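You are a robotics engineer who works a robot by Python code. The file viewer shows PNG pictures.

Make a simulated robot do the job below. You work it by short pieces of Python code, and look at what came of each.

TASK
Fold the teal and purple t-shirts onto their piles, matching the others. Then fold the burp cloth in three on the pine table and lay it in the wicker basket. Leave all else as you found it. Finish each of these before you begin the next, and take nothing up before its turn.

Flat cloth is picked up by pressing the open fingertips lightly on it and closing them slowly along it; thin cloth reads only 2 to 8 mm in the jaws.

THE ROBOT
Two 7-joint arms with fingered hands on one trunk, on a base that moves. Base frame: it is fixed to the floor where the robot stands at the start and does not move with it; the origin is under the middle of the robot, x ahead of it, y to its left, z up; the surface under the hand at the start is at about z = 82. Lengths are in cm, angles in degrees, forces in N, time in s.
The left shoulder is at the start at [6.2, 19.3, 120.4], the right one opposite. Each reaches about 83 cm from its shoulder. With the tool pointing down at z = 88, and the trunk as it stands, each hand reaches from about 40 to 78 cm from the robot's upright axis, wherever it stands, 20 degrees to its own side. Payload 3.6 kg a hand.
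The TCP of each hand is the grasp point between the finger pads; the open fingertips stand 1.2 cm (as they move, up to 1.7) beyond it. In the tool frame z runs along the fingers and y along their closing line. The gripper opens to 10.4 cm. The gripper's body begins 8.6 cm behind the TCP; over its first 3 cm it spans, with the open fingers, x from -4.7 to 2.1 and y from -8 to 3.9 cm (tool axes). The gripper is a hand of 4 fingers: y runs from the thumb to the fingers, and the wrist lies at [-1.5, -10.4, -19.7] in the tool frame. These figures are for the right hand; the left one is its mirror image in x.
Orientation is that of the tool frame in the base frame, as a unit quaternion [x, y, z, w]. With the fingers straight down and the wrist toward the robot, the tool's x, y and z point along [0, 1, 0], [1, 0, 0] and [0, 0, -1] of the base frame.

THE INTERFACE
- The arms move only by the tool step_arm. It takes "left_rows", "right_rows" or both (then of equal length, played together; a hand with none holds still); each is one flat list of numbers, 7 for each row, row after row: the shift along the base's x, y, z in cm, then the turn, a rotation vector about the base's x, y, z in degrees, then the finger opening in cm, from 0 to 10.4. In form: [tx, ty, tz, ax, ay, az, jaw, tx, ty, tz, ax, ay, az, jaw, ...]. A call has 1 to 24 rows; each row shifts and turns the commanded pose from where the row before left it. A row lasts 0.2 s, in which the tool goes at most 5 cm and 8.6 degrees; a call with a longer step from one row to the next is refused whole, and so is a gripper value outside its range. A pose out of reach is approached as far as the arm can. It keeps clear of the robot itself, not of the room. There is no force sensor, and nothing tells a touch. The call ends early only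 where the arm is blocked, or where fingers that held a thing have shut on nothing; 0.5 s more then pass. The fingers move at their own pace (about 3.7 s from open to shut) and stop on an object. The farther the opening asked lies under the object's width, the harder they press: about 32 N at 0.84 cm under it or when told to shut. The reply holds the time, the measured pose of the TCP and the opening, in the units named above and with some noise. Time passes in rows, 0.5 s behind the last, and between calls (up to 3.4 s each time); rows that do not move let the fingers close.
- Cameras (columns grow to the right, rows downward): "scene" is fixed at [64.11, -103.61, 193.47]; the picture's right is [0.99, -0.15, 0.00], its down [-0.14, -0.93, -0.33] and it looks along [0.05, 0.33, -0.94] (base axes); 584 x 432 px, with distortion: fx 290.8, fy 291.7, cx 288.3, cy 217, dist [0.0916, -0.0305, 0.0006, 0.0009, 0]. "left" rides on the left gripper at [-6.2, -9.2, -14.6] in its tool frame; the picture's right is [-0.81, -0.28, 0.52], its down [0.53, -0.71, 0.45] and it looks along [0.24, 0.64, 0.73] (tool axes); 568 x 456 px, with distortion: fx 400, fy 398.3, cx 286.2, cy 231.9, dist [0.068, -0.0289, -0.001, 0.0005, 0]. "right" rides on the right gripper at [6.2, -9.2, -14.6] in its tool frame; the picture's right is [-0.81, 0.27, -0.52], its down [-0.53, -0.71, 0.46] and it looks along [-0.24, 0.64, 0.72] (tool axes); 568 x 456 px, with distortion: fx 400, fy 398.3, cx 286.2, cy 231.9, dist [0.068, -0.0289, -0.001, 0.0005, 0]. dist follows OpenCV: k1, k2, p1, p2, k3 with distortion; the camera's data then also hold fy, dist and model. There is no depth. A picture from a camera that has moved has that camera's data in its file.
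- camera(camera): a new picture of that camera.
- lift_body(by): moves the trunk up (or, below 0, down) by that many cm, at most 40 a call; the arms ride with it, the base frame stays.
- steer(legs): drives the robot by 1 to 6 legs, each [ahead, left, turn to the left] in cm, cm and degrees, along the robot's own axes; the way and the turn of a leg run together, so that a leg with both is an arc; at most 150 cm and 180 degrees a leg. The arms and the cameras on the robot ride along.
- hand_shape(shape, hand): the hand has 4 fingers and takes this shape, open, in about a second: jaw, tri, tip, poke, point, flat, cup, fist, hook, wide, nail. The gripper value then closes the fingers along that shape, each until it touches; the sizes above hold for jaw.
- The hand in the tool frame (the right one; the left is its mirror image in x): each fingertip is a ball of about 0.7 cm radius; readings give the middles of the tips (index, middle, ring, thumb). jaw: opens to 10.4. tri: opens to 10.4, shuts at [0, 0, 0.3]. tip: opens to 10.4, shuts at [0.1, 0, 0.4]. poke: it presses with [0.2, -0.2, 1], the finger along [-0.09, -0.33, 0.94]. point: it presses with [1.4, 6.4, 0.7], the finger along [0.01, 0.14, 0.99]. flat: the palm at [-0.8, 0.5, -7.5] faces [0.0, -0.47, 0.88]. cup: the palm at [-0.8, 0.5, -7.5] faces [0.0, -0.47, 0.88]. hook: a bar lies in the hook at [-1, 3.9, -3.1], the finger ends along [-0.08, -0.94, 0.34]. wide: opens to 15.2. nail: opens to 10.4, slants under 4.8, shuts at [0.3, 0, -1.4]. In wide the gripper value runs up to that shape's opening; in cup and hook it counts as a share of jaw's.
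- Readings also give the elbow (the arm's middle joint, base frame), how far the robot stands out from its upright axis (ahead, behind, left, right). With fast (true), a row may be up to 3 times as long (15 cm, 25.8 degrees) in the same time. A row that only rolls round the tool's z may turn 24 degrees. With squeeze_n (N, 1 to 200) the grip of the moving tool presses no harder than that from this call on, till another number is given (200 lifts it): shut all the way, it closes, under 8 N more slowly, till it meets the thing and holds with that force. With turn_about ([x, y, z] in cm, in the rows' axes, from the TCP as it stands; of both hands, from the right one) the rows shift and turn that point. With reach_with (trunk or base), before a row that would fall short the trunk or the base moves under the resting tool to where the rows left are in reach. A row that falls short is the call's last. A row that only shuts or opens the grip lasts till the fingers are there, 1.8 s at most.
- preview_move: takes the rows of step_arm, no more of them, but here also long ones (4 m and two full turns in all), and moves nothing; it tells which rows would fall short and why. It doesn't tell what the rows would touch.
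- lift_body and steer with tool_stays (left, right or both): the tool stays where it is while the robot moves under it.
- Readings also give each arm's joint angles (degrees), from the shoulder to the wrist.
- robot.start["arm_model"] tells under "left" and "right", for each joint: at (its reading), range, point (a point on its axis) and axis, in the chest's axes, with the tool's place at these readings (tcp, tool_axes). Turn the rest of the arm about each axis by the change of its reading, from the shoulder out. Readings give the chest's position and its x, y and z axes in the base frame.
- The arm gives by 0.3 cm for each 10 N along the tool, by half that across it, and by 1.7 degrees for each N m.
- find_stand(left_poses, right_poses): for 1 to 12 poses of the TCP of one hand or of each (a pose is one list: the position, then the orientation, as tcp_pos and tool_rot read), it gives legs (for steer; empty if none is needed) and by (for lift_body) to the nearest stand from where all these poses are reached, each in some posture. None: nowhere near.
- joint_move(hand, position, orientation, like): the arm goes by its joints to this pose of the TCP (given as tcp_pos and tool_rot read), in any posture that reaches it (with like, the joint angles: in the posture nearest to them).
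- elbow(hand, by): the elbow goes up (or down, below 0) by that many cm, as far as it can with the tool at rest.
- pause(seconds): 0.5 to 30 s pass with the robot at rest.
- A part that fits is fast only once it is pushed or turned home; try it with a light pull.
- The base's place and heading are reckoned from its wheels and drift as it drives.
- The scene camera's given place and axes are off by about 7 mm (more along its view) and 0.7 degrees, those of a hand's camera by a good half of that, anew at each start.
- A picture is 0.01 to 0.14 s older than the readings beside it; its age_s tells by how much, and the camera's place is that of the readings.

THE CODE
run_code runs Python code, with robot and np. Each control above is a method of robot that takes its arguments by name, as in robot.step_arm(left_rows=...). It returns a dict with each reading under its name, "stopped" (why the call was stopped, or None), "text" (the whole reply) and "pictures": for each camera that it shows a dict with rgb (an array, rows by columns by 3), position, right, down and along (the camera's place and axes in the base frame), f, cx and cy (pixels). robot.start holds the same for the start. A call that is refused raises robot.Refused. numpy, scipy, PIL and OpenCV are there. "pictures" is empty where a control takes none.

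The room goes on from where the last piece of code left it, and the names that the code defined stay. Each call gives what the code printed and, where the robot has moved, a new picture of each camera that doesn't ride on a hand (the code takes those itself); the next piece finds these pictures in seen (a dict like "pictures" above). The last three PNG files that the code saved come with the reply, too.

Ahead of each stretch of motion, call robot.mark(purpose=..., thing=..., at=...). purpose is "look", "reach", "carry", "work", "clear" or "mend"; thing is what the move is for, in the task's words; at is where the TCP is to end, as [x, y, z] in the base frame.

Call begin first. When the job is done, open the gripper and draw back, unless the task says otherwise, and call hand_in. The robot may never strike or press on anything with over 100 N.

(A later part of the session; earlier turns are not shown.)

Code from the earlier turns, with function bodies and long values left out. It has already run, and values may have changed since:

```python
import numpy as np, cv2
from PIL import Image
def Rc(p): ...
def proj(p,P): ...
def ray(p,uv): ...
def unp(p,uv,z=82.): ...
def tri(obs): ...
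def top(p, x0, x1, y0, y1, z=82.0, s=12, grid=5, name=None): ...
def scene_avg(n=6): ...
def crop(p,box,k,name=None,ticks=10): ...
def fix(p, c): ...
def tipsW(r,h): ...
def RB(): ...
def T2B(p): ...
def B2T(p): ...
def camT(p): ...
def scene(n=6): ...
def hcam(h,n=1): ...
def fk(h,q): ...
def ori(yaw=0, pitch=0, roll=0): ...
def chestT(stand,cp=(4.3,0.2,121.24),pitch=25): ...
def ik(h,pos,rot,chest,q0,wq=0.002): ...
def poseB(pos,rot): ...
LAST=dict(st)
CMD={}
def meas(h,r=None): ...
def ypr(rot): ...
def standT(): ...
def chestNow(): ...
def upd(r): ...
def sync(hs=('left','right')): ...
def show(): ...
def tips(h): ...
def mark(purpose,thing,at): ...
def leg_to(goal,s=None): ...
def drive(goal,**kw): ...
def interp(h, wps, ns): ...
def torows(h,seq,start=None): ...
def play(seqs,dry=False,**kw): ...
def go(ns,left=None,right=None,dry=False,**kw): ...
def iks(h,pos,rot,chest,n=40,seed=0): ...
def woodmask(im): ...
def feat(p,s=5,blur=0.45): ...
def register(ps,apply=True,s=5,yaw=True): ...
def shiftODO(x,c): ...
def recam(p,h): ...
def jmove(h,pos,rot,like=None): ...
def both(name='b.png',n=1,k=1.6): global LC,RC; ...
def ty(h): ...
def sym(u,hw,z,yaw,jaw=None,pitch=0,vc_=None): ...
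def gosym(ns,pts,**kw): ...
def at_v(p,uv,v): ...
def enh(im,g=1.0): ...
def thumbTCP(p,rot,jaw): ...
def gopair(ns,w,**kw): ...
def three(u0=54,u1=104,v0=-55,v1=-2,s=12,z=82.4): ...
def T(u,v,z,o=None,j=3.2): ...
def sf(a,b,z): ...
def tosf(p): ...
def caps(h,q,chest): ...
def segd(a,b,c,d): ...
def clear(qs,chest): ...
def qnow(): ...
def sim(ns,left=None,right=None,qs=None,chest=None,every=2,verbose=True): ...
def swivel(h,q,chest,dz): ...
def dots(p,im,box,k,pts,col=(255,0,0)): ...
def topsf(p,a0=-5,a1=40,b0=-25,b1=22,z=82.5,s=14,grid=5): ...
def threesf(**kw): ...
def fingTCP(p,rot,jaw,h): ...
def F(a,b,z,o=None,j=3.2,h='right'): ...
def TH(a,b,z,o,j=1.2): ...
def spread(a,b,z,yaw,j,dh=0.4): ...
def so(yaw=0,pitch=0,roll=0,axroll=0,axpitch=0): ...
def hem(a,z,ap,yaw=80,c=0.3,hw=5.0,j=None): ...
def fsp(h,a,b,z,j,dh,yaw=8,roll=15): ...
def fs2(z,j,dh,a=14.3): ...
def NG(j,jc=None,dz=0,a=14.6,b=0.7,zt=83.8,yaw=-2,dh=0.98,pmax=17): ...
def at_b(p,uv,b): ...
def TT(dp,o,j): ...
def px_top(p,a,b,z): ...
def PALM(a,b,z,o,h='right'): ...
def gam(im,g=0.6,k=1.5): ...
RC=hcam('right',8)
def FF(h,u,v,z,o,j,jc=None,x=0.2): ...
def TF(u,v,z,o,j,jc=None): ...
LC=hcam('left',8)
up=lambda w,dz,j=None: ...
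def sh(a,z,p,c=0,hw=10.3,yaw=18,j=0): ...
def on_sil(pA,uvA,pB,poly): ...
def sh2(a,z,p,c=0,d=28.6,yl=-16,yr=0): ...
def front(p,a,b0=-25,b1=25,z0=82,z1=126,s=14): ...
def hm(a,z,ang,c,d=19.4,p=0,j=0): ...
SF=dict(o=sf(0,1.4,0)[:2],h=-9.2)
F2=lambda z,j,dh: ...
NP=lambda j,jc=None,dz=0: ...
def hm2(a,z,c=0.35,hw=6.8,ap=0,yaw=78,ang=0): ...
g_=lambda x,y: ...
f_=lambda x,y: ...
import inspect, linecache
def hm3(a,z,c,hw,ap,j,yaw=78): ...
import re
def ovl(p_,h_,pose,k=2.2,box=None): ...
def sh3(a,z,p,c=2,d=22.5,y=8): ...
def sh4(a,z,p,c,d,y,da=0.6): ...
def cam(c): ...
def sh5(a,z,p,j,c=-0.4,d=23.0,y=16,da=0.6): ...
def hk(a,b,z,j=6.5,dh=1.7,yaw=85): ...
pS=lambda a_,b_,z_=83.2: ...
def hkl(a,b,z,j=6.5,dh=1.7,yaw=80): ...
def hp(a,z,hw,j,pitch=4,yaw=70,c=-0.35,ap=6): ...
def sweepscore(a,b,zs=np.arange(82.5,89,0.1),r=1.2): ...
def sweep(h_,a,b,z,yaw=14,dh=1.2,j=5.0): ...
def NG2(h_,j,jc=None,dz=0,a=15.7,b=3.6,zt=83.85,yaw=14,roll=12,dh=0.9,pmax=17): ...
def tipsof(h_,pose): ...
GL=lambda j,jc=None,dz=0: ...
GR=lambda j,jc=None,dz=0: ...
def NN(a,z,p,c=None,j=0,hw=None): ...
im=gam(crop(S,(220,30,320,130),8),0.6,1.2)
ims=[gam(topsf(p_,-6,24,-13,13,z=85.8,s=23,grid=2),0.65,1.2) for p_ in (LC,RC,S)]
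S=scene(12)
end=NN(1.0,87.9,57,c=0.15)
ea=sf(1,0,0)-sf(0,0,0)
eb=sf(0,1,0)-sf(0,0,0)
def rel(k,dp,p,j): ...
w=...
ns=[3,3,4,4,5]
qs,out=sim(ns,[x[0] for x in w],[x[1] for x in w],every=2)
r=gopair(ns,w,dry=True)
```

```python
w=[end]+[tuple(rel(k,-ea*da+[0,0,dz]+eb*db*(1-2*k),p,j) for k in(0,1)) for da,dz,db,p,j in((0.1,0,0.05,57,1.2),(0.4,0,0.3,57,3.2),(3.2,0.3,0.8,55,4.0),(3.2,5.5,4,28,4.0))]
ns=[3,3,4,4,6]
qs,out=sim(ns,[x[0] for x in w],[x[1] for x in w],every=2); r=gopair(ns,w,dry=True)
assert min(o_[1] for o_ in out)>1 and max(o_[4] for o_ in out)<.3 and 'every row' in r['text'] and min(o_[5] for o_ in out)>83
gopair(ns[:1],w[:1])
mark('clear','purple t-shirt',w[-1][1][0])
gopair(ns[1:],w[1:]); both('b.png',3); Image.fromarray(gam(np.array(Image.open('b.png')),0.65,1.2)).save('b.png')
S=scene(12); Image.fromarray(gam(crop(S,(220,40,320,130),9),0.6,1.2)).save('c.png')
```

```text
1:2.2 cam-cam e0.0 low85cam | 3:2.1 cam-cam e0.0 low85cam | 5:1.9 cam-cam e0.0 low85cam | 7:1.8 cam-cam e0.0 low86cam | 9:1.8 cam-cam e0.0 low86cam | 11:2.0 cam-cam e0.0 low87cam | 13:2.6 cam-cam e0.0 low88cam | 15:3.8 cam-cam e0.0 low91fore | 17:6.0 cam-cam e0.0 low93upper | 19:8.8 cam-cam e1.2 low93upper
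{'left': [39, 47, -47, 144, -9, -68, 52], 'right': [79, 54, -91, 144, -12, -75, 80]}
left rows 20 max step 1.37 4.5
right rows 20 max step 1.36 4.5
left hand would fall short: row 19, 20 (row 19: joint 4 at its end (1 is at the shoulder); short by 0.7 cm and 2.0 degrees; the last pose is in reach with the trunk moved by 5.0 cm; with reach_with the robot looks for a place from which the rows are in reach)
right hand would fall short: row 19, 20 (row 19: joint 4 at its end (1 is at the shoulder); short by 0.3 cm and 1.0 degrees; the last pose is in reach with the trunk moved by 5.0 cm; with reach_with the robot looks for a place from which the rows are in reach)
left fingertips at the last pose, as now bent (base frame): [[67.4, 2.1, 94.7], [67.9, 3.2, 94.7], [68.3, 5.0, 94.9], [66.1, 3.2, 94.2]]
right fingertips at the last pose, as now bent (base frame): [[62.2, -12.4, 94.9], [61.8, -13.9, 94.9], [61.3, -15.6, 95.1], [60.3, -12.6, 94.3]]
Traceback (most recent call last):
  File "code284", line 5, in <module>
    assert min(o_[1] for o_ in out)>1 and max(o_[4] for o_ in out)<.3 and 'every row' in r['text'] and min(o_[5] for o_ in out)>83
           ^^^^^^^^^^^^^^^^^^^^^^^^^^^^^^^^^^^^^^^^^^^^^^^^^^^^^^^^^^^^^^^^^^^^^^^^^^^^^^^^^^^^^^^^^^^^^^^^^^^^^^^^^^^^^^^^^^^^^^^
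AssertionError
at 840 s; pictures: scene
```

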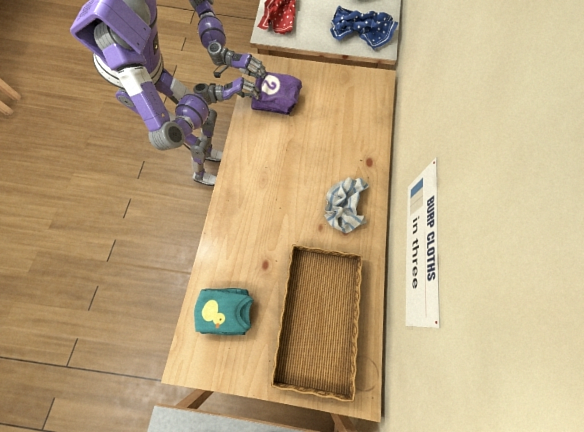

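```python
w=[end]+[tuple(rel(k,-ea*da+[0,0,dz]+eb*db*(1-2*k),p,j) for k in(0,1)) for da,dz,db,p,j in((0.1,0,0.05,57,1.2),(0.4,0,0.3,57,3.2),(3.2,0.3,0.8,55,4.0),(2.8,3.8,2.5,50,4.0),(-1.5,6.5,6,22,4.0))]
ns=[3,3,4,4,3,5]
qs,out=sim(ns,[x[0] for x in w],[x[1] for x in w],every=2); r=gopair(ns,w,dry=True)
assert min(o_[1] for o_ in out)>1 and max(o_[4] for o_ in out)<.3 and 'every row' in r['text'] and min(o_[5] for o_ in out)>83
gopair(ns[:1],w[:1])
mark('clear','purple t-shirt',w[-1][1][0])
gopair(ns[1:],w[1:]); both('b.png',3); Image.fromarray(gam(np.array(Image.open('b.png')),0.65,1.2)).save('b.png')
S=scene(12); Image.fromarray(gam(crop(S,(220,40,320,130),9),0.6,1.2)).save('c.png')
```

```text
1:2.2 cam-cam e0.0 low85cam | 3:2.1 cam-cam e0.0 low85cam | 5:1.9 cam-cam e0.0 low85cam | 7:1.8 cam-cam e0.0 low86cam | 9:1.8 cam-cam e0.0 low86cam | 11:2.0 cam-cam e0.0 low87cam | 13:2.6 cam-cam e0.0 low88cam | 15:4.6 cam-cam e0.0 low91fore | 17:7.2 cam-cam e0.0 low93fore | 19:10.0 cam-cam e0.0 low96upper | 21:13.0 cam-cam e0.0 low98upper
{'left': [56, 54, -51, 138, 10, -68, 56], 'right': [81, 57, -79, 138, 8, -67, 72]}
left rows 22 max step 1.68 5.6
right rows 22 max step 1.68 5.6
every row is in reach
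left fingertips at the last pose, as now bent (base frame): [[72.7, 2.5, 95.4], [73.2, 3.6, 95.4], [73.6, 5.4, 95.6], [71.3, 3.5, 95.1]]
right fingertips at the last pose, as now bent (base frame): [[66.1, -15.9, 95.5], [65.8, -17.4, 95.5], [65.2, -19.1, 95.7], [64.2, -16.1, 95.1]]
left [63.33 18.49 87.91] [-31.8  55.3  19.6] jaw 0.4 err [-0.05 -0.01  0.01] q [28, 40, -61, 121, -77, -52, 87] elb [30. 51. 95.]
right [62.6  8.6 87.9] [ 28.2  55.1 -19.7] jaw 0.74 err [-0.03  0.08  0.  ] q [55, 42, -93, 120, -69, -72, 93] elb [ 37. -24.  99.]
stand [19.8 14.8 -2.6] chest [ 24.1  14.4 121.2] t 840.9
left [67.06 23.89 95.36] [-19.9  23.1   1.4] jaw 3.95 err [-0.05  0.12  0.03] q [54, 53, -48, 139, 11, -68, 54] elb [ 40.  57. 103.]
right [65.88  3.07 95.38] [16.1 22.9 -1.7] jaw 3.85 err [-0.1   0.07  0.05] q [80, 56, -78, 138, 8, -68, 71] elb [ 40. -30. 110.]
stand [19.8 14.8 -2.6] chest [ 24.2  14.4 121.3] t 845.6
at 846 s; pictures: scene, b.png, c.png
```

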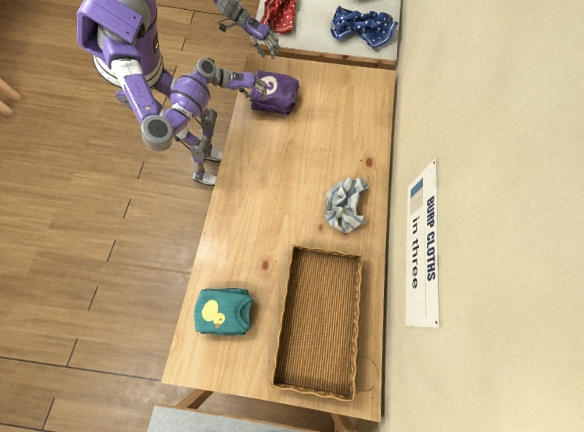

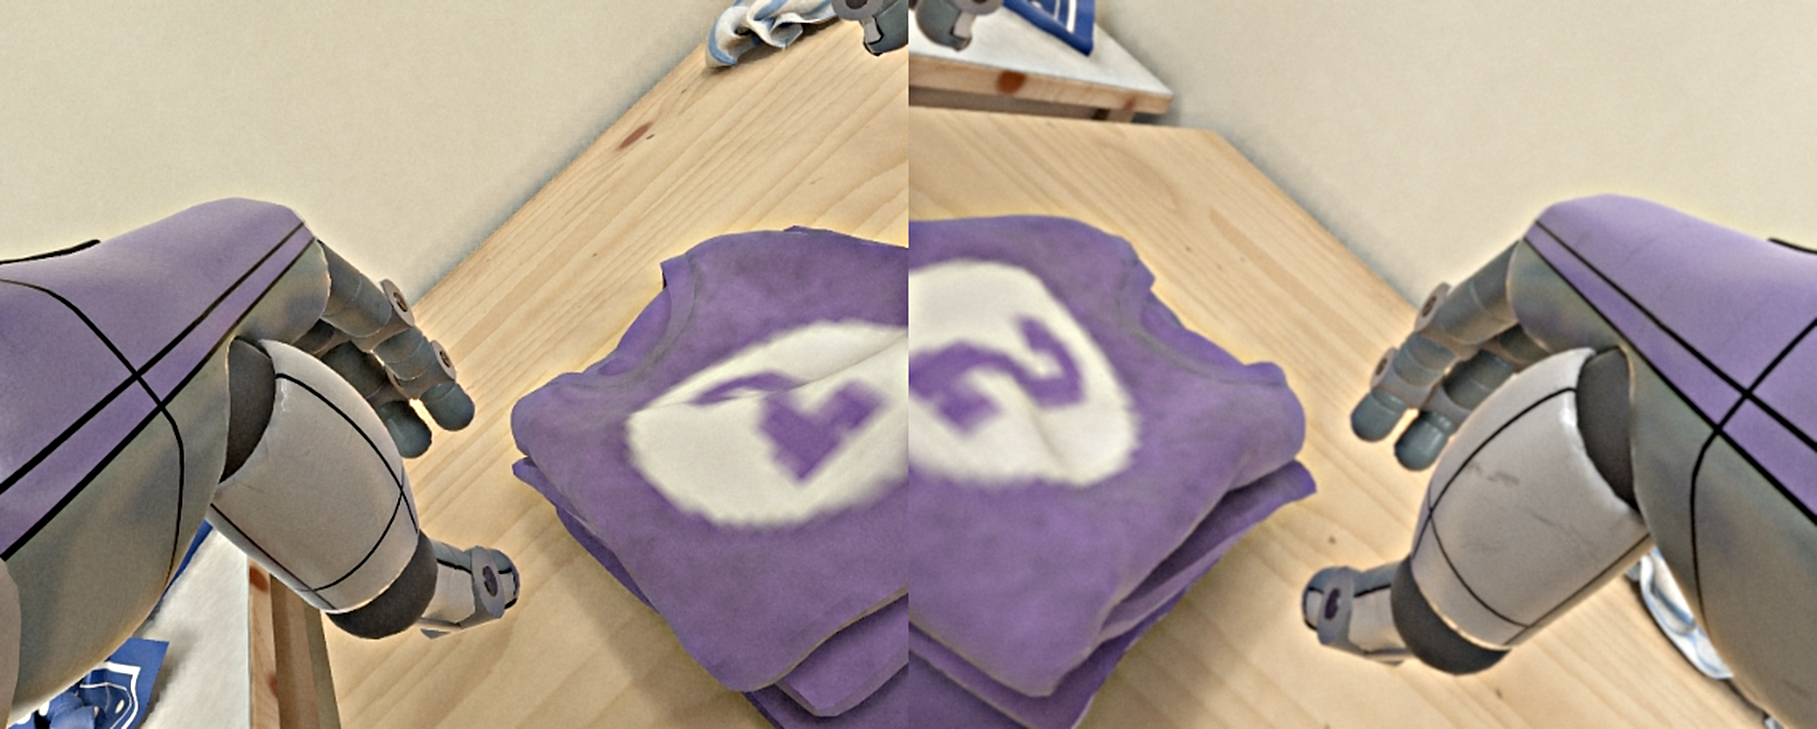

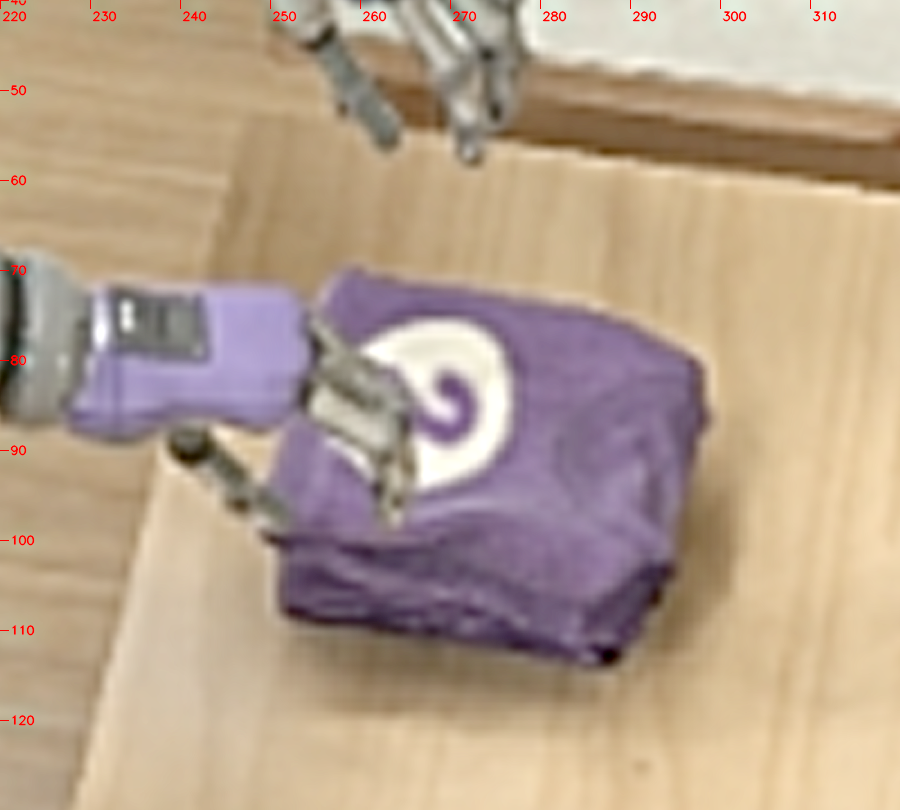

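```python
for nm,l_,r_ in [('neck R',(664,262),(1272,363)),('neck L',(570,373),(1152,272)),('print far',(650,398),(1075,295)),('2 bottom-left',(800,480),(920,365)),('2 hook',(690,402),(1030,318))]:
    X,e=tri([(LC,g_(*l_)),(RC,f_(*r_))]); print(nm,tosf(X),round(X[2],1),e)
for nm,c_,p1,p2 in [('near R corner',RC,f_(1040,697),(251,100.5)),('near L corner',LC,g_(738,692),(258.5,70)),('hem R corner',RC,f_(1316,487),(286.5,111)),('shoulder R',RC,f_(1300,430),(287,106))]:
    X,e=tri([(c_,p1),(S,np.array(p2))]); print(nm,tosf(X),round(X[2],1),e)
for a_ in(6,9,12,15): print(a_,[sweepscore(a_,b_,zs=np.arange(85,93,0.1),r=1.5) for b_ in(5,2,-1,-4)])
ims=[gam(topsf(p_,-4,24,-13,13,z=88.8,s=23,grid=2),0.65,1.2) for p_ in (LC,RC,S)]
Image.fromarray(np.hstack(ims)).save('t.png')
```

```text
neck R [17.7 -3.5] 89.0 [array([1., 1.]), array([ 0.9, -1. ])]
neck L [16.9  4. ] 88.5 [array([-0.7, -0.8]), array([-0.8,  0.7])]
print far [10.2  3.2] 89.3 [array([-1.3, -1.4]), array([-1.5,  1.3])]
2 bottom-left [3.5 2.8] 88.3 [array([-2.4, -2.2]), array([-2.7,  1.8])]
2 hook [7.6 2.8] 89.5 [array([2.7, 2.5]), array([ 2.8, -2.4])]
near R corner [ 0.1 -6.7] 87.0 [array([  1.5, -15.1]), array([-0.9,  1. ])]
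near L corner [0.3 8.9] 88.3 [array([-13.2,  -3.4]), array([-0.8,  0.8])]
hem R corner [16.5 -8.9] 86.5 [array([-0.9, -9.1]), array([-0.9,  1.5])]
shoulder R [16.7 -6.8] 87.8 [array([-0.3, -2.2]), array([-0.2,  0.4])]
6 [(np.float64(89.4), 0.81), (np.float64(89.3), 0.71), (np.float64(88.6), 0.81), (np.float64(88.3), 0.85)]
9 [(np.float64(89.5), 0.95), (np.float64(89.8), 0.94), (np.float64(88.7), 0.99), (np.float64(88.4), 0.94)]
12 [(np.float64(89.3), 0.54), (np.float64(88.2), 0.83), (np.float64(88.2), 0.8), (np.float64(88.4), 0.93)]
15 [(np.float64(89.2), 0.75), (np.float64(88.6), 0.81), (np.float64(87.7), 0.85), (np.float64(88.3), 0.81)]
at 846 s; pictures: t.png
```

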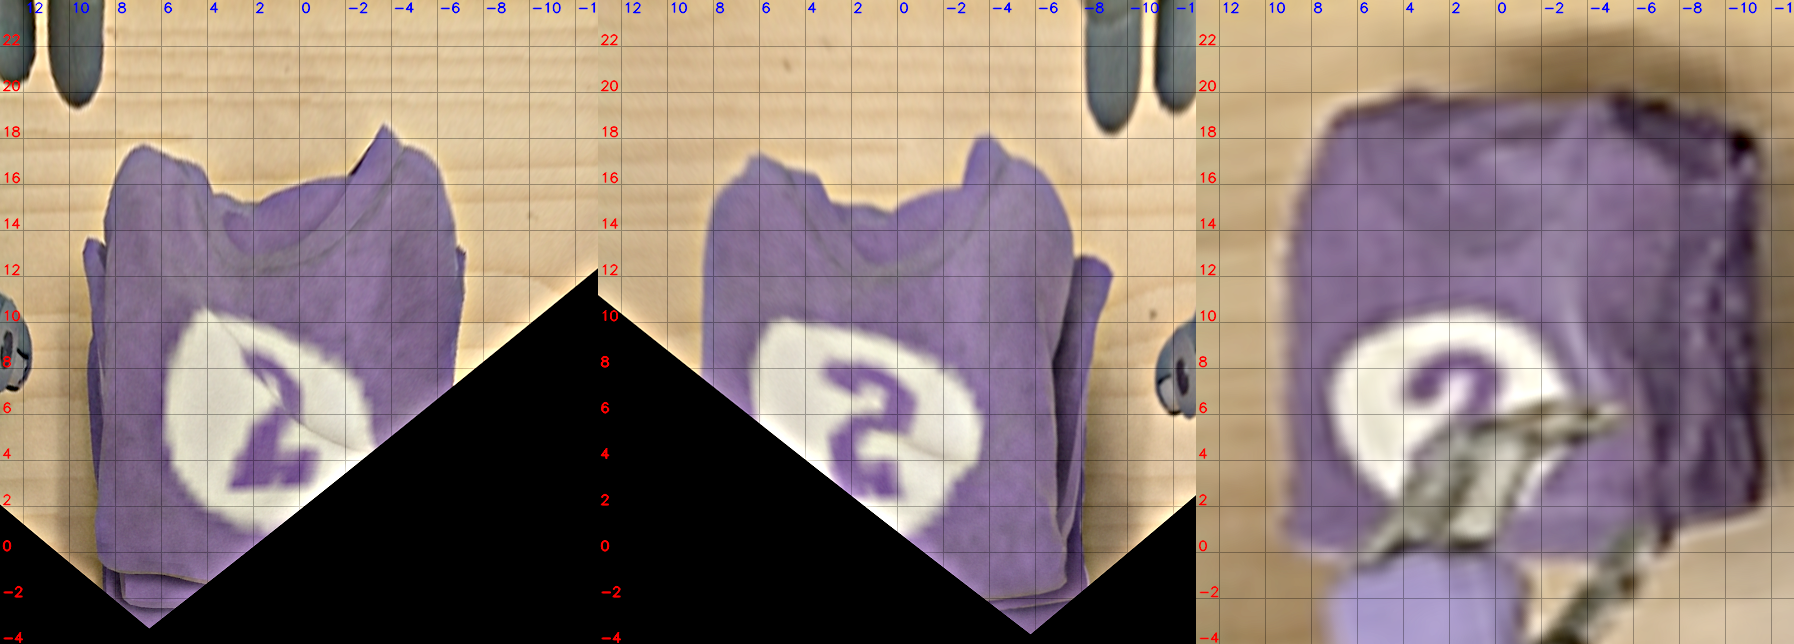

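```python
mark('work','purple t-shirt',PALM(3,0.8,87.9,so(0,29.5,0))[0])
r=robot.hand_shape(shape='flat',hand='right'); upd(r); sync()
print(np.round(tips('right'),1))
Lw=[(sf(8,18,98),so(-25,12,0),4),(sf(10,21,99),so(-35,6,0),4),(None,),(None,)]
Rw=[PALM(1.5,-4,98.5,so(8,30,0)),PALM(3,0.8,93,so(0,31,0)),PALM(3,0.8,87.9,so(0,29.5,0)),(None,None,None)]
ns=[5,5,6,2]
qs,out=sim(ns,Lw,Rw,every=2); r=go(ns,Lw,Rw,dry=True)
assert min(o_[1] for o_ in out)>1 and max(o_[4] for o_ in out)<.3 and 'every row' in r['text']
go(ns,Lw,Rw); both('b.png',2); print(np.round(tips('right'),2))
```

```text
[[ 73.    6.5 101. ]
 [ 74.6   4.5 101.1]
 [ 74.3   2.2 101. ]
 [ 67.5   8.7 101.6]]
1:13.7 cam-cam e0.0 low98palm | 3:15.3 cam-cam e0.0 low96palm | 5:16.8 cam-cam e0.0 low94palm | 7:16.9 fing-fing e0.0 low92palm | 9:16.8 fing-fing e0.0 low90palm | 11:17.5 fing-fing e0.0 low88palm | 13:18.4 fing-fing e0.0 low86palm | 15:18.8 fing-fing e0.0 low85palm | 17:18.8 fing-fing e0.0 low85palm
{'left': [73, 63, -43, 113, 72, -61, 7], 'right': [64, 21, -88, 105, -27, -83, 91]}
left rows 18 max step 2.11 2.7
right rows 18 max step 1.84 2.3
every row is in reach
left fingertips at the last pose, as now bent (base frame): [[81.2, 8.8, 98.9], [82.5, 9.8, 98.9], [84.0, 10.7, 99.2], [78.5, 13.6, 98.4]]
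right fingertips at the last pose, as now bent (base frame): [[77.4, -7.0, 87.7], [77.7, -9.4, 87.8], [76.0, -11.2, 87.6], [74.0, -2.0, 87.8]]
left [72.66 33.91 99.01] [-37.    6.1   0.3] jaw 3.95 err [-0.06 -0.13  0.01] q [75, 64, -47, 113, 72, -59, 8] elb [ 41.  60. 112.]
right [68.33 14.85 81.23] [-2.  29.5  0.1] jaw 0.0 err [0.02 0.07 0.1 ] q [64, 21, -88, 105, -27, -83, 91] elb [ 44. -14.  97.]
stand [19.8 14.8 -2.6] chest [ 24.1  14.4 121.3] t 850.3
[[75.53 15.81 88.05]
 [76.5  13.55 88.1 ]
 [75.46 11.42 88.07]
 [71.08 18.76 88.11]]
at 851 s; pictures: scene, b.png
```

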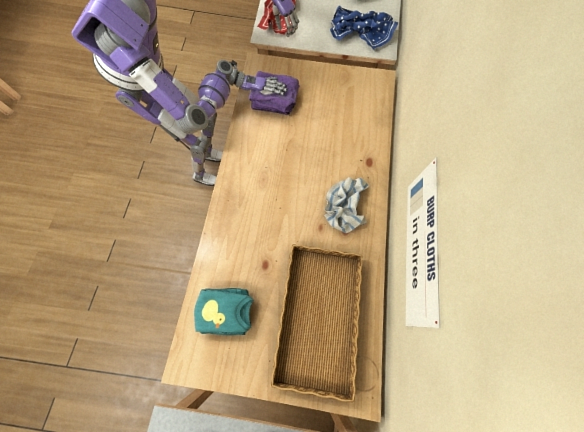

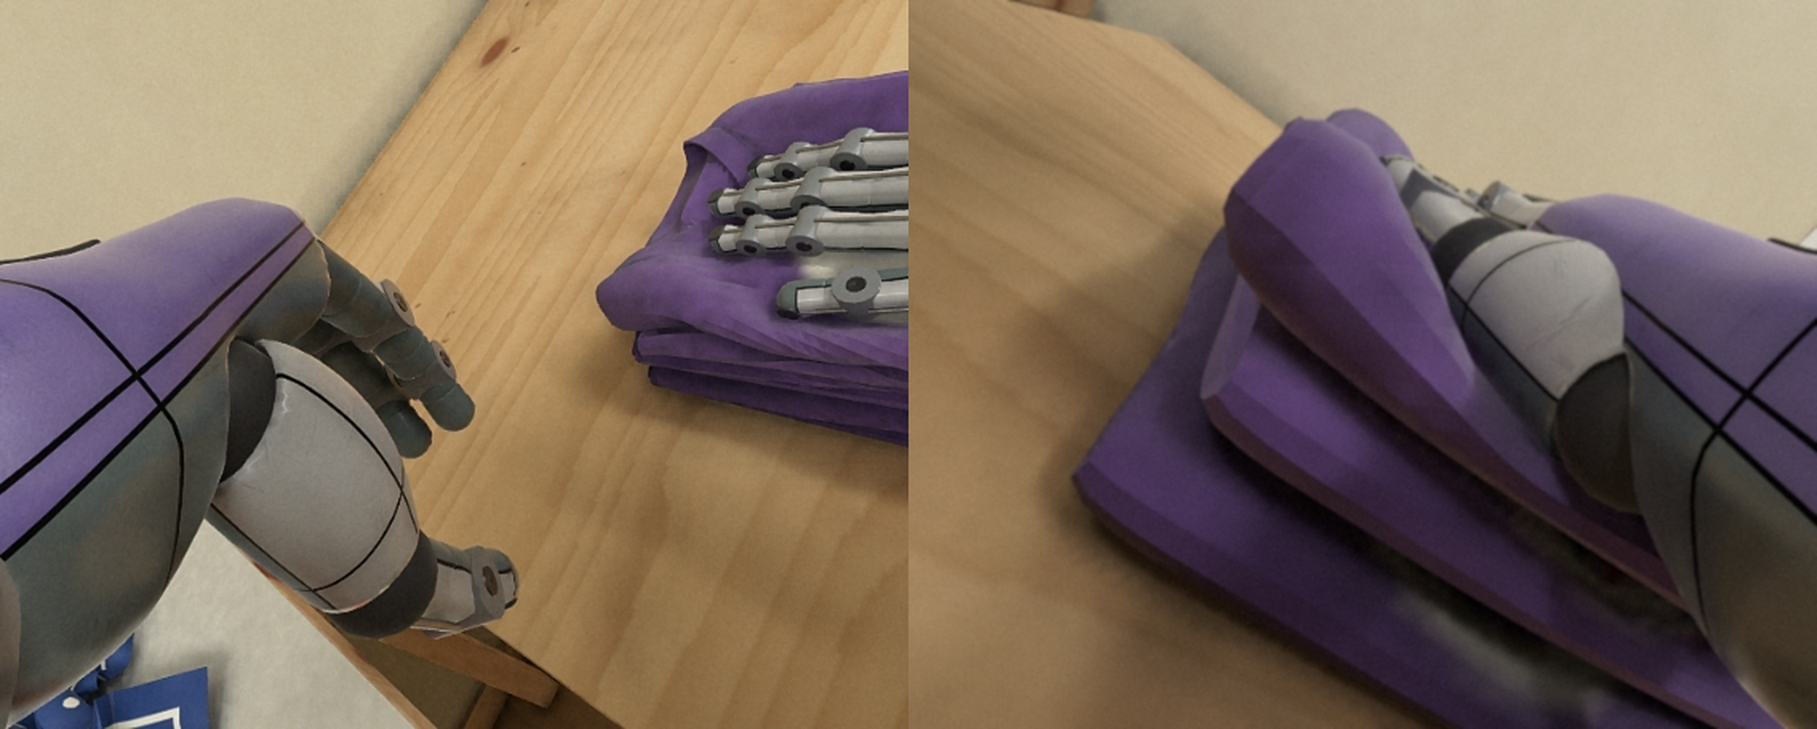

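```python
Rw=[PALM(3,0.8,92.5,so(0,29.5,0)),PALM(3,-14,104,so(25,12,0))]
ns=[3,7]
qs,out=sim(ns,None,Rw)
assert max(o_[4] for o_ in out)<0.3 and min(o_[1] for o_ in out)>1
mark('clear','purple t-shirt',Rw[-1][0])
go(ns,None,Rw)
r=robot.hand_shape(shape='jaw',hand='right'); upd(r); sync(); CMD['right'][2]=LAST['right_grip_width']; print(CMD['right'][2])
both('b.png',3); S=scene(16)
ims=[gam(topsf(p_,-4,24,-13,13,z=88.5,s=23,grid=2),0.65,1.2) for p_ in (LC,RC,S)]
Image.fromarray(np.hstack(ims)).save('t.png')
Image.fromarray(np.hstack([crop(S,(235,55,315,130),8),crop(S,(185,275,265,350),8),crop(S,(305,168,385,243),8)])).save('c.png')
```

```text
1:17.4 fing-fing e0.0 low88palm | 3:16.7 fing-fing e0.0 low91palm | 5:18.6 fing-fing e0.0 low95palm | 7:22.8 fing-fing e0.0 low98palm | 9:27.5 upper-upper e0.0 low102palm
{'left': [75, 64, -47, 113, 72, -59, 8], 'right': [86, 63, -73, 135, 37, -60, 54]}
left [72.67 33.92 99.04] [-37.    6.1   0.2] jaw 3.95 err [-0.06 -0.12  0.04] q [75, 64, -47, 113, 72, -59, 8] elb [ 41.  60. 112.]
right [65.19  0.4  96.58] [23.2 12.2 -0.2] jaw 0.0 err [ 0.01 -0.06  0.02] q [86, 63, -73, 135, 36, -59, 54] elb [ 39. -32. 113.]
stand [19.8 14.8 -2.6] chest [ 24.1  14.4 121.3] t 853.1
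9.92
at 854 s; pictures: scene, b.png, t.png, c.png
```

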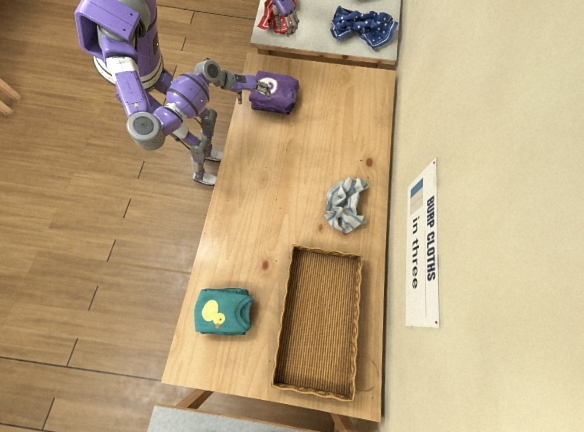

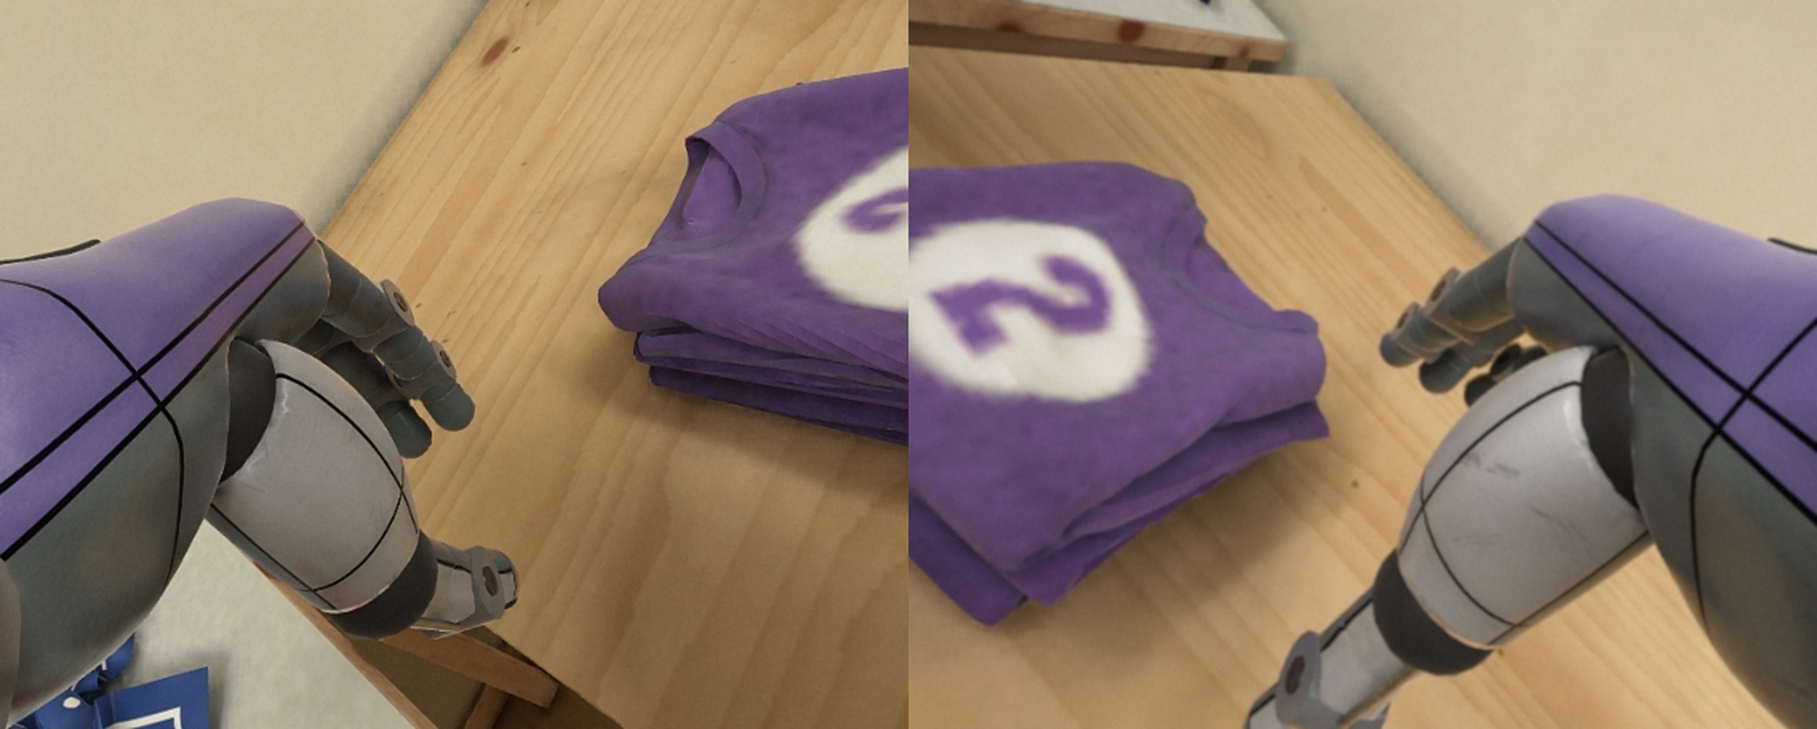

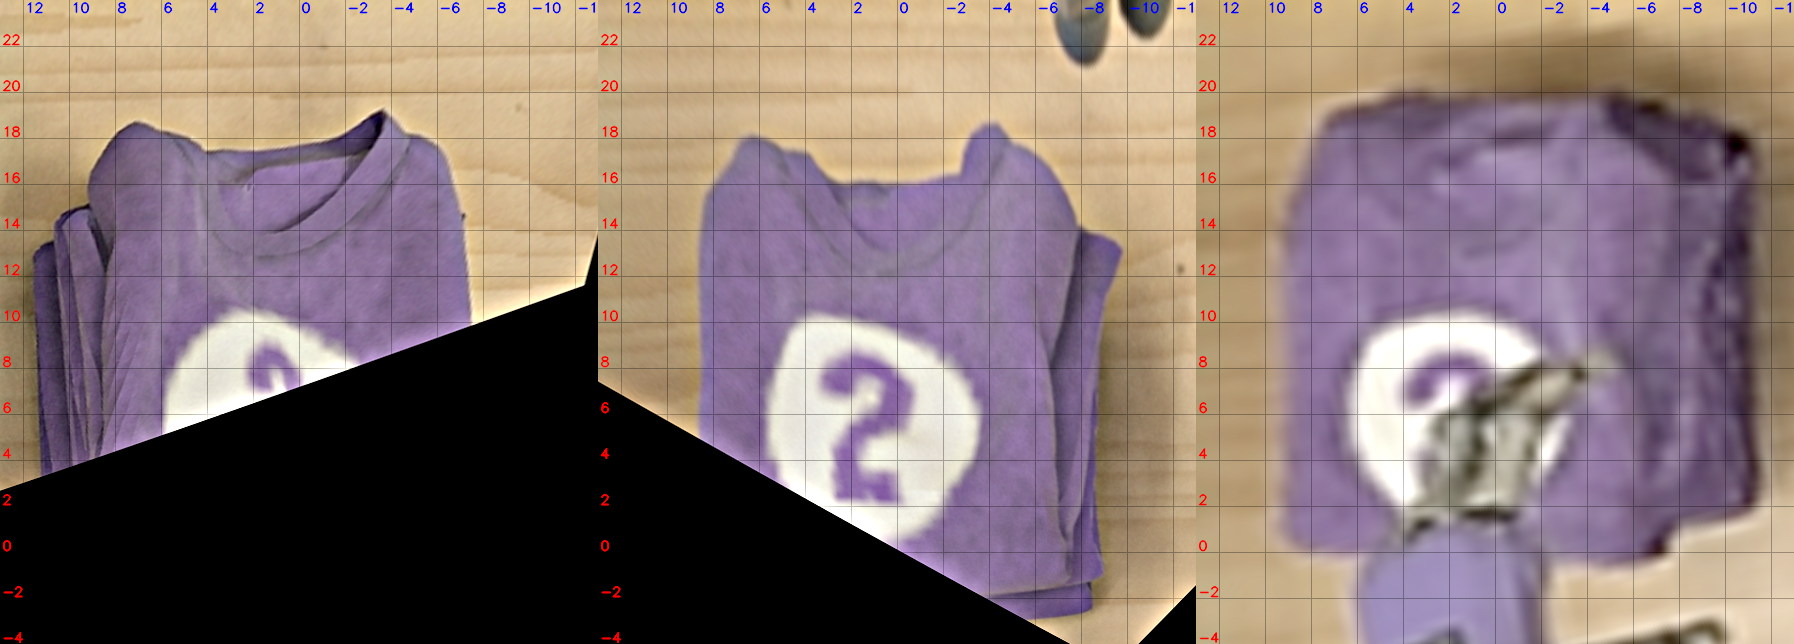

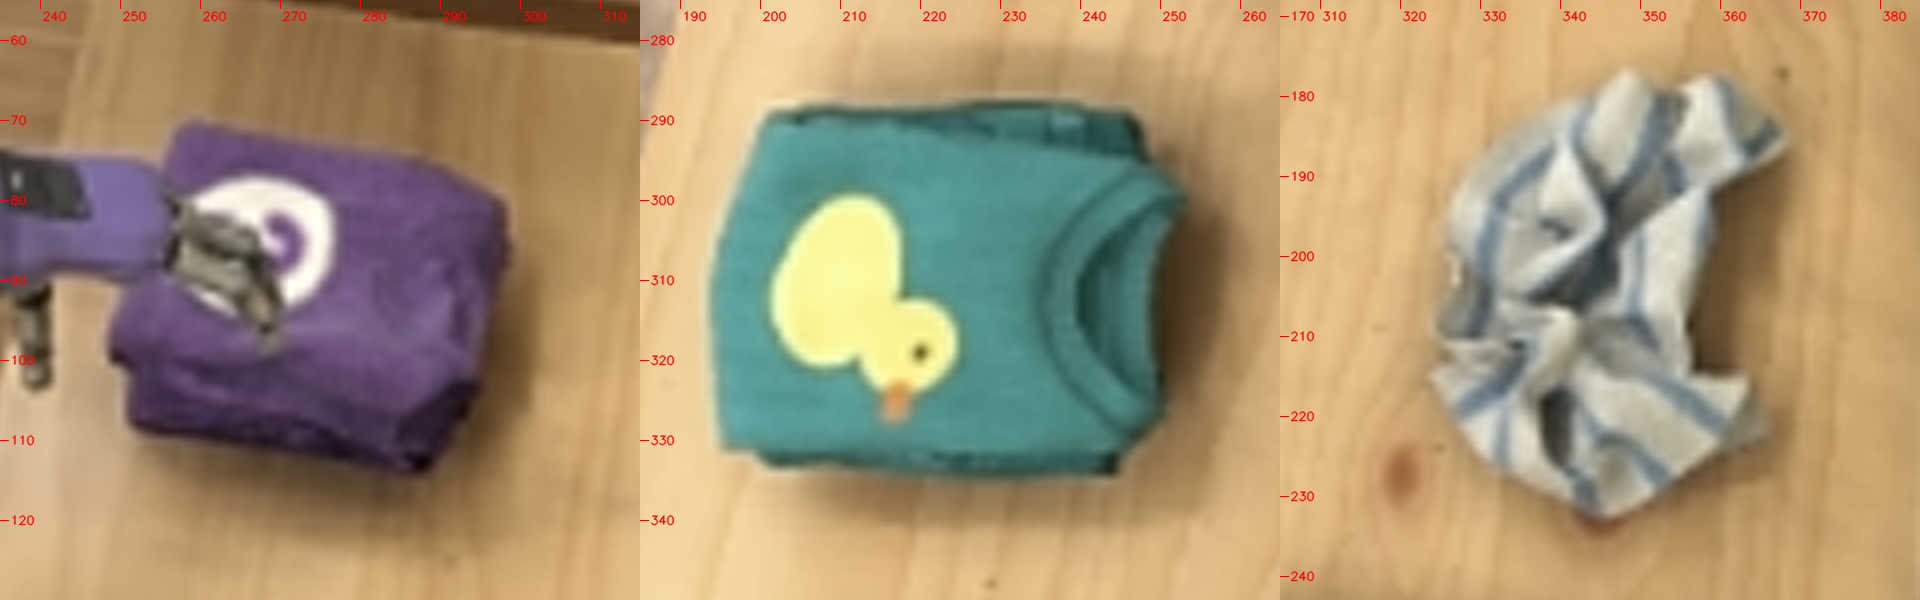

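```python
print('feet',np.round(unp(S,np.array([[223,157],[216,180]]),3.0),1))
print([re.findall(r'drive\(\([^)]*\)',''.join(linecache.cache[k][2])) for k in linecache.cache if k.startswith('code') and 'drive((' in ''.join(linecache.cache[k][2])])
print(LAST['stands out']); print({k:v for k,v in LAST.items() if 'chest' in k or 'trunk' in k or 'body' in k})
S=scene(24)
Image.fromarray(gam(top(S,92,126,-54,-12,z=83.3,s=26,grid=5),0.9,1.0)).save('t.png')
Image.fromarray(crop(S,(60,0,260,200),5)).save('c.png')
print(robot.start['text'][:3000])
```

```text
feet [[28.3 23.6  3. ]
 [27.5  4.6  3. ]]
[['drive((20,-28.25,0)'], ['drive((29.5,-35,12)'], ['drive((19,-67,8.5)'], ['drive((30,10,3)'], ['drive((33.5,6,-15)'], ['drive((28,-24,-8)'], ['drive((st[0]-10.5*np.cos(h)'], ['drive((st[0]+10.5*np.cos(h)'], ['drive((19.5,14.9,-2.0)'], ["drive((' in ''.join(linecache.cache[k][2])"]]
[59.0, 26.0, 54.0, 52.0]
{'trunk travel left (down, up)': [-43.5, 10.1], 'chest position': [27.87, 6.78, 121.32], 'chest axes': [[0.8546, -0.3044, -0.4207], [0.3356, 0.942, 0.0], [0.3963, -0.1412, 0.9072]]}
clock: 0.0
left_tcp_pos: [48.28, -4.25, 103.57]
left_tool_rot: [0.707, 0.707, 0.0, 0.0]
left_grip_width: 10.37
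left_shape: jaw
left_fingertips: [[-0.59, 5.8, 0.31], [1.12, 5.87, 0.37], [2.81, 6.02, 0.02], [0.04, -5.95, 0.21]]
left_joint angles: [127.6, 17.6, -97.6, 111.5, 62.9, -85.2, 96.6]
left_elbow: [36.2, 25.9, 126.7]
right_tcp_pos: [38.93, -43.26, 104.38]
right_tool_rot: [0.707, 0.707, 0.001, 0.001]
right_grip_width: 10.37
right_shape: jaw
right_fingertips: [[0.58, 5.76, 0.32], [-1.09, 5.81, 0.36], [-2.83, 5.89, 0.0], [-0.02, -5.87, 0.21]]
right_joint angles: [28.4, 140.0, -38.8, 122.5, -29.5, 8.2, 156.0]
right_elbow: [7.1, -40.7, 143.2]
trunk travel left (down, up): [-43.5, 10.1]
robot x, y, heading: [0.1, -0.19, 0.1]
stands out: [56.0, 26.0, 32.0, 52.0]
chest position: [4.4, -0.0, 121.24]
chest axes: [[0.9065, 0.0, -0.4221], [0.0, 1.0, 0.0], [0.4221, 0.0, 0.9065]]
at 854 s; pictures: t.png, c.png
```

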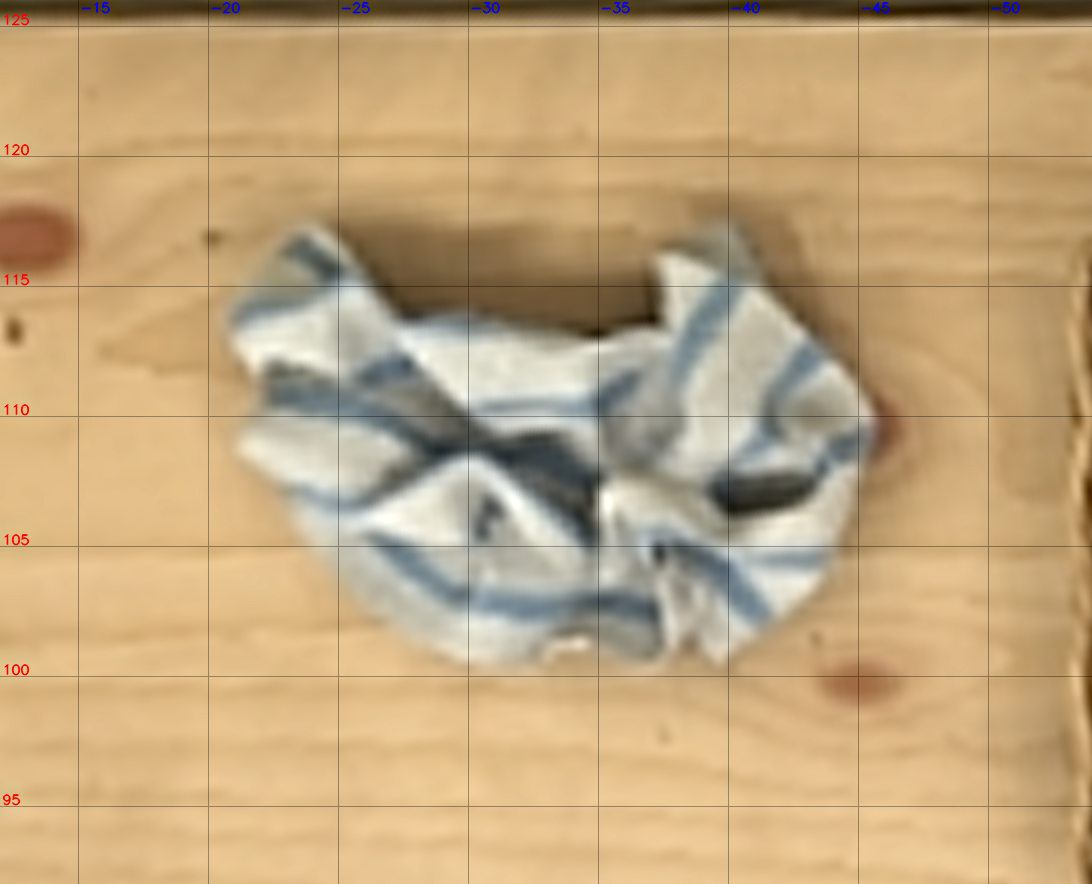

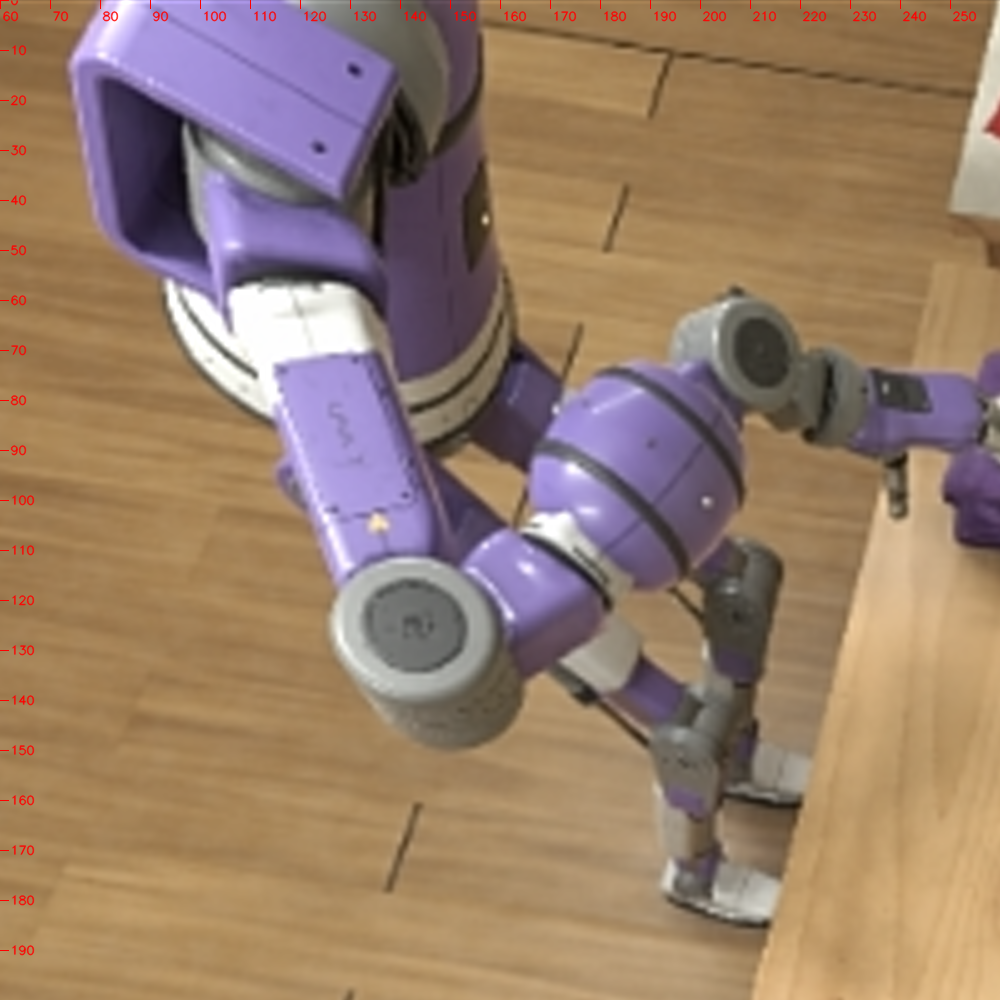

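```python
for px,zs in(((161,70),(90,100)),((172,80),(65,75,85))):
    print([np.round(unp(S,np.array([px]),z_)[0],1).tolist() for z_ in zs])
SFpile=dict(SF)
mark('reach','burp cloth',(102,-40,84))
drive((38,-31,0))
SF.update(o=np.array([60.0,-31.0]),h=0.0)
both('b.png',2); x=register([LC,RC],apply=False)
Lw=[(np.array([102,-17,97.]),ori(-32,2,0),3.5)]; Rw=[(np.array([101,-46,97.]),ori(32,2,0),3.5)]
qs,out=sim([10],Lw,Rw,every=3); r=go([10],Lw,Rw,dry=True)
```

```text
[[21.5, 13.5, 90.0], [28.3, 4.4, 100.0]]
[[12.1, 30.9, 65.0], [18.2, 22.2, 75.0], [24.4, 13.5, 85.0]]
left [89.63 -8.58 99.03] [-34.3   6.1   0.3] jaw 3.95 err [0. 0. 0.] q [75, 64, -47, 113, 72, -59, 8] elb [ 57.  16. 112.]
right [ 83.71 -42.38  96.56] [25.8 12.1 -0.4] jaw 10.18 err [0. 0. 0.] q [86, 63, -73, 135, 36, -60, 54] elb [ 59. -76. 113.]
stand [ 37.5 -30.5  -0.1] chest [ 42.  -30.4 121.3] t 858.8
reg [0.31 0.47 0.37] ncc 0.82 n 24738 c [103. -18.]
0:27.5 upper-upper e0.0 low102palm | 3:26.4 fing-fing e0.0 low102palm | 6:24.6 fing-fing e0.0 low102palm | 9:22.8 fing-fing e0.0 low102palm
{'left': [90, 35, -55, 80, 63, -65, 4], 'right': [98, 42, -72, 83, 73, -57, 7]}
left rows 10 max step 1.51 0.5
right rows 10 max step 1.77 1.2
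every row is in reach
left fingertips at the last pose, as now bent (base frame): [[94.5, -48.4, 96.7], [95.8, -47.3, 96.7], [97.2, -46.3, 97.0], [91.5, -43.8, 96.6]]
right fingertips at the last pose, as now bent (base frame): [[89.4, -71.3, 96.9], [89.8, -73.0, 96.8], [90.3, -74.6, 97.1], [78.0, -75.0, 96.6]]
at 859 s; pictures: scene, b.png
```

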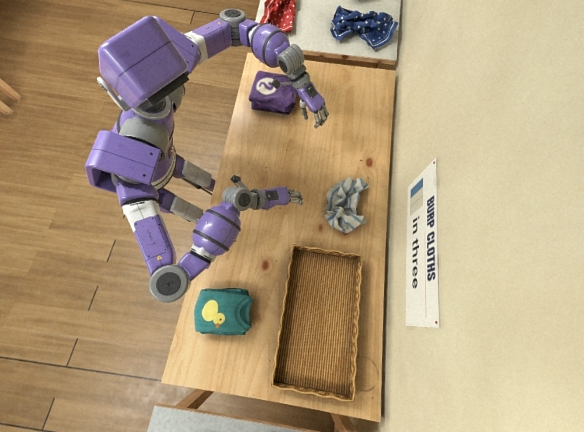

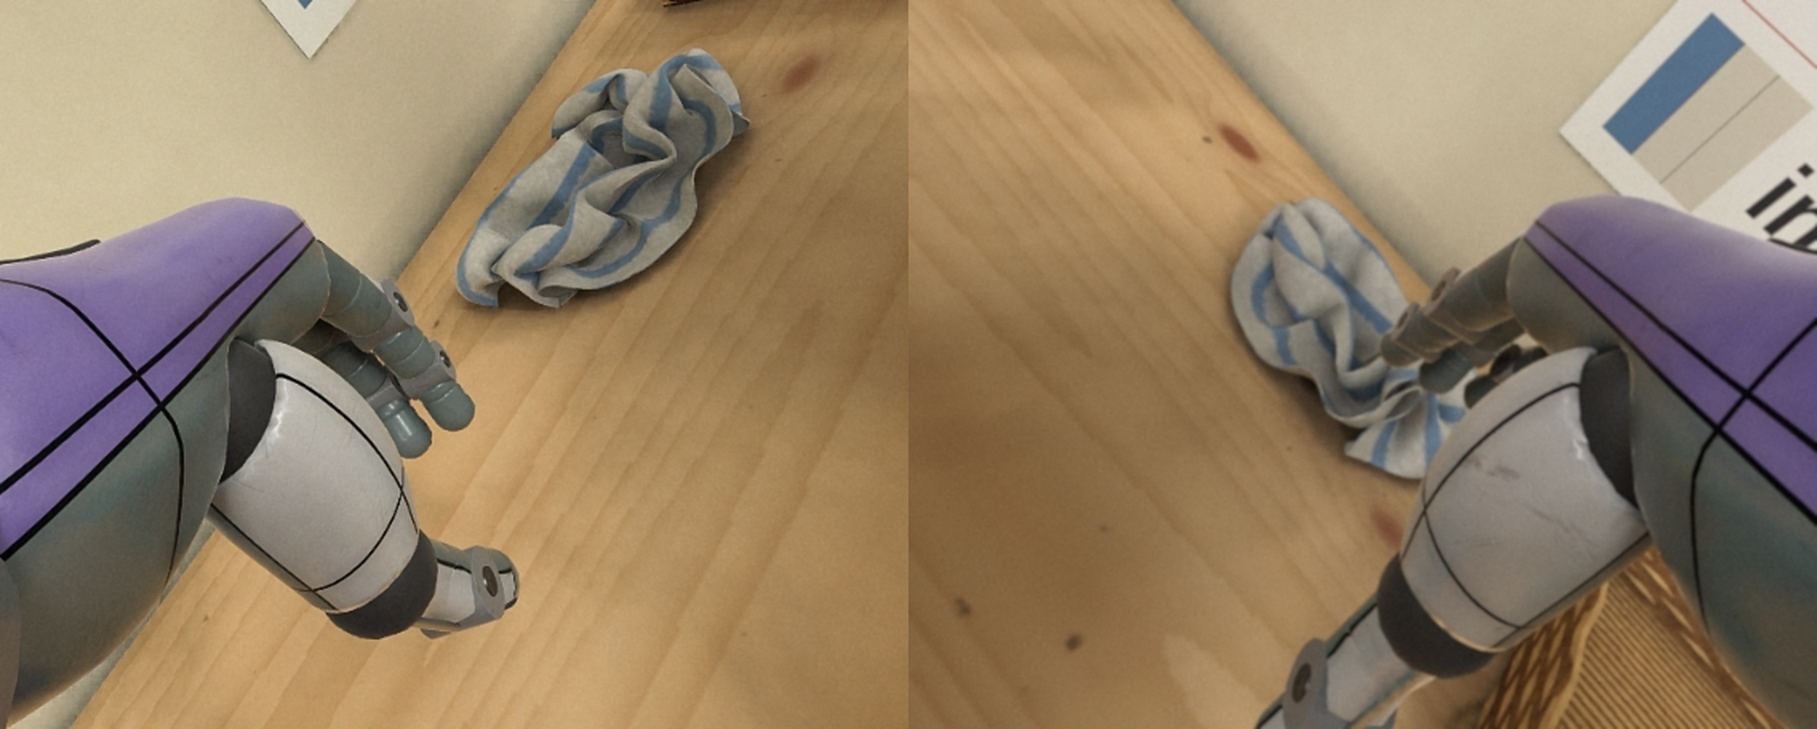

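```python
shiftODO(x[0],x[1]); sync()
both('b.png',4); LC0,RC0=LC,RC
Lw=[(np.array([106,-17,95.]),ori(-42,0,0),3.5)]; Rw=[(np.array([105,-46,95.]),ori(42,0,0),3.5)]
qs,out=sim([10],Lw,Rw,every=3)
assert max(o_[4] for o_ in out)<0.3 and min(o_[1] for o_ in out)>1
go([10],Lw,Rw); both('b.png',6); S=scene(8)
Image.fromarray(np.hstack([gam(top(p_,94,122,-50,-16,z=83.5,s=26,grid=5),0.8,1.1) for p_ in (LC,RC)])).save('t.png')
```

```text
0:27.5 upper-upper e0.0 low102palm | 3:26.1 fing-fing e0.0 low101palm | 6:23.8 fing-fing e0.0 low101palm | 9:21.6 fing-fing e0.0 low100palm
{'left': [94, 25, -56, 57, 72, -64, -20], 'right': [98, 33, -69, 62, 84, -58, -19]}
left [106.02 -17.07  95.05] [-42.1   0.1  -0.1] jaw 3.46 err [ 0.02 -0.07  0.05] q [93, 25, -54, 57, 72, -65, -21] elb [ 72.   0. 111.]
right [105.03 -46.03  95.01] [41.9  0.   0.2] jaw 3.54 err [ 0.03 -0.03  0.01] q [100, 34, -73, 62, 86, -57, -18] elb [ 71. -65. 114.]
stand [ 37.9 -30.5   0.3] chest [ 42.4 -30.4 121.3] t 861.4
at 861 s; pictures: scene, b.png, t.png
```

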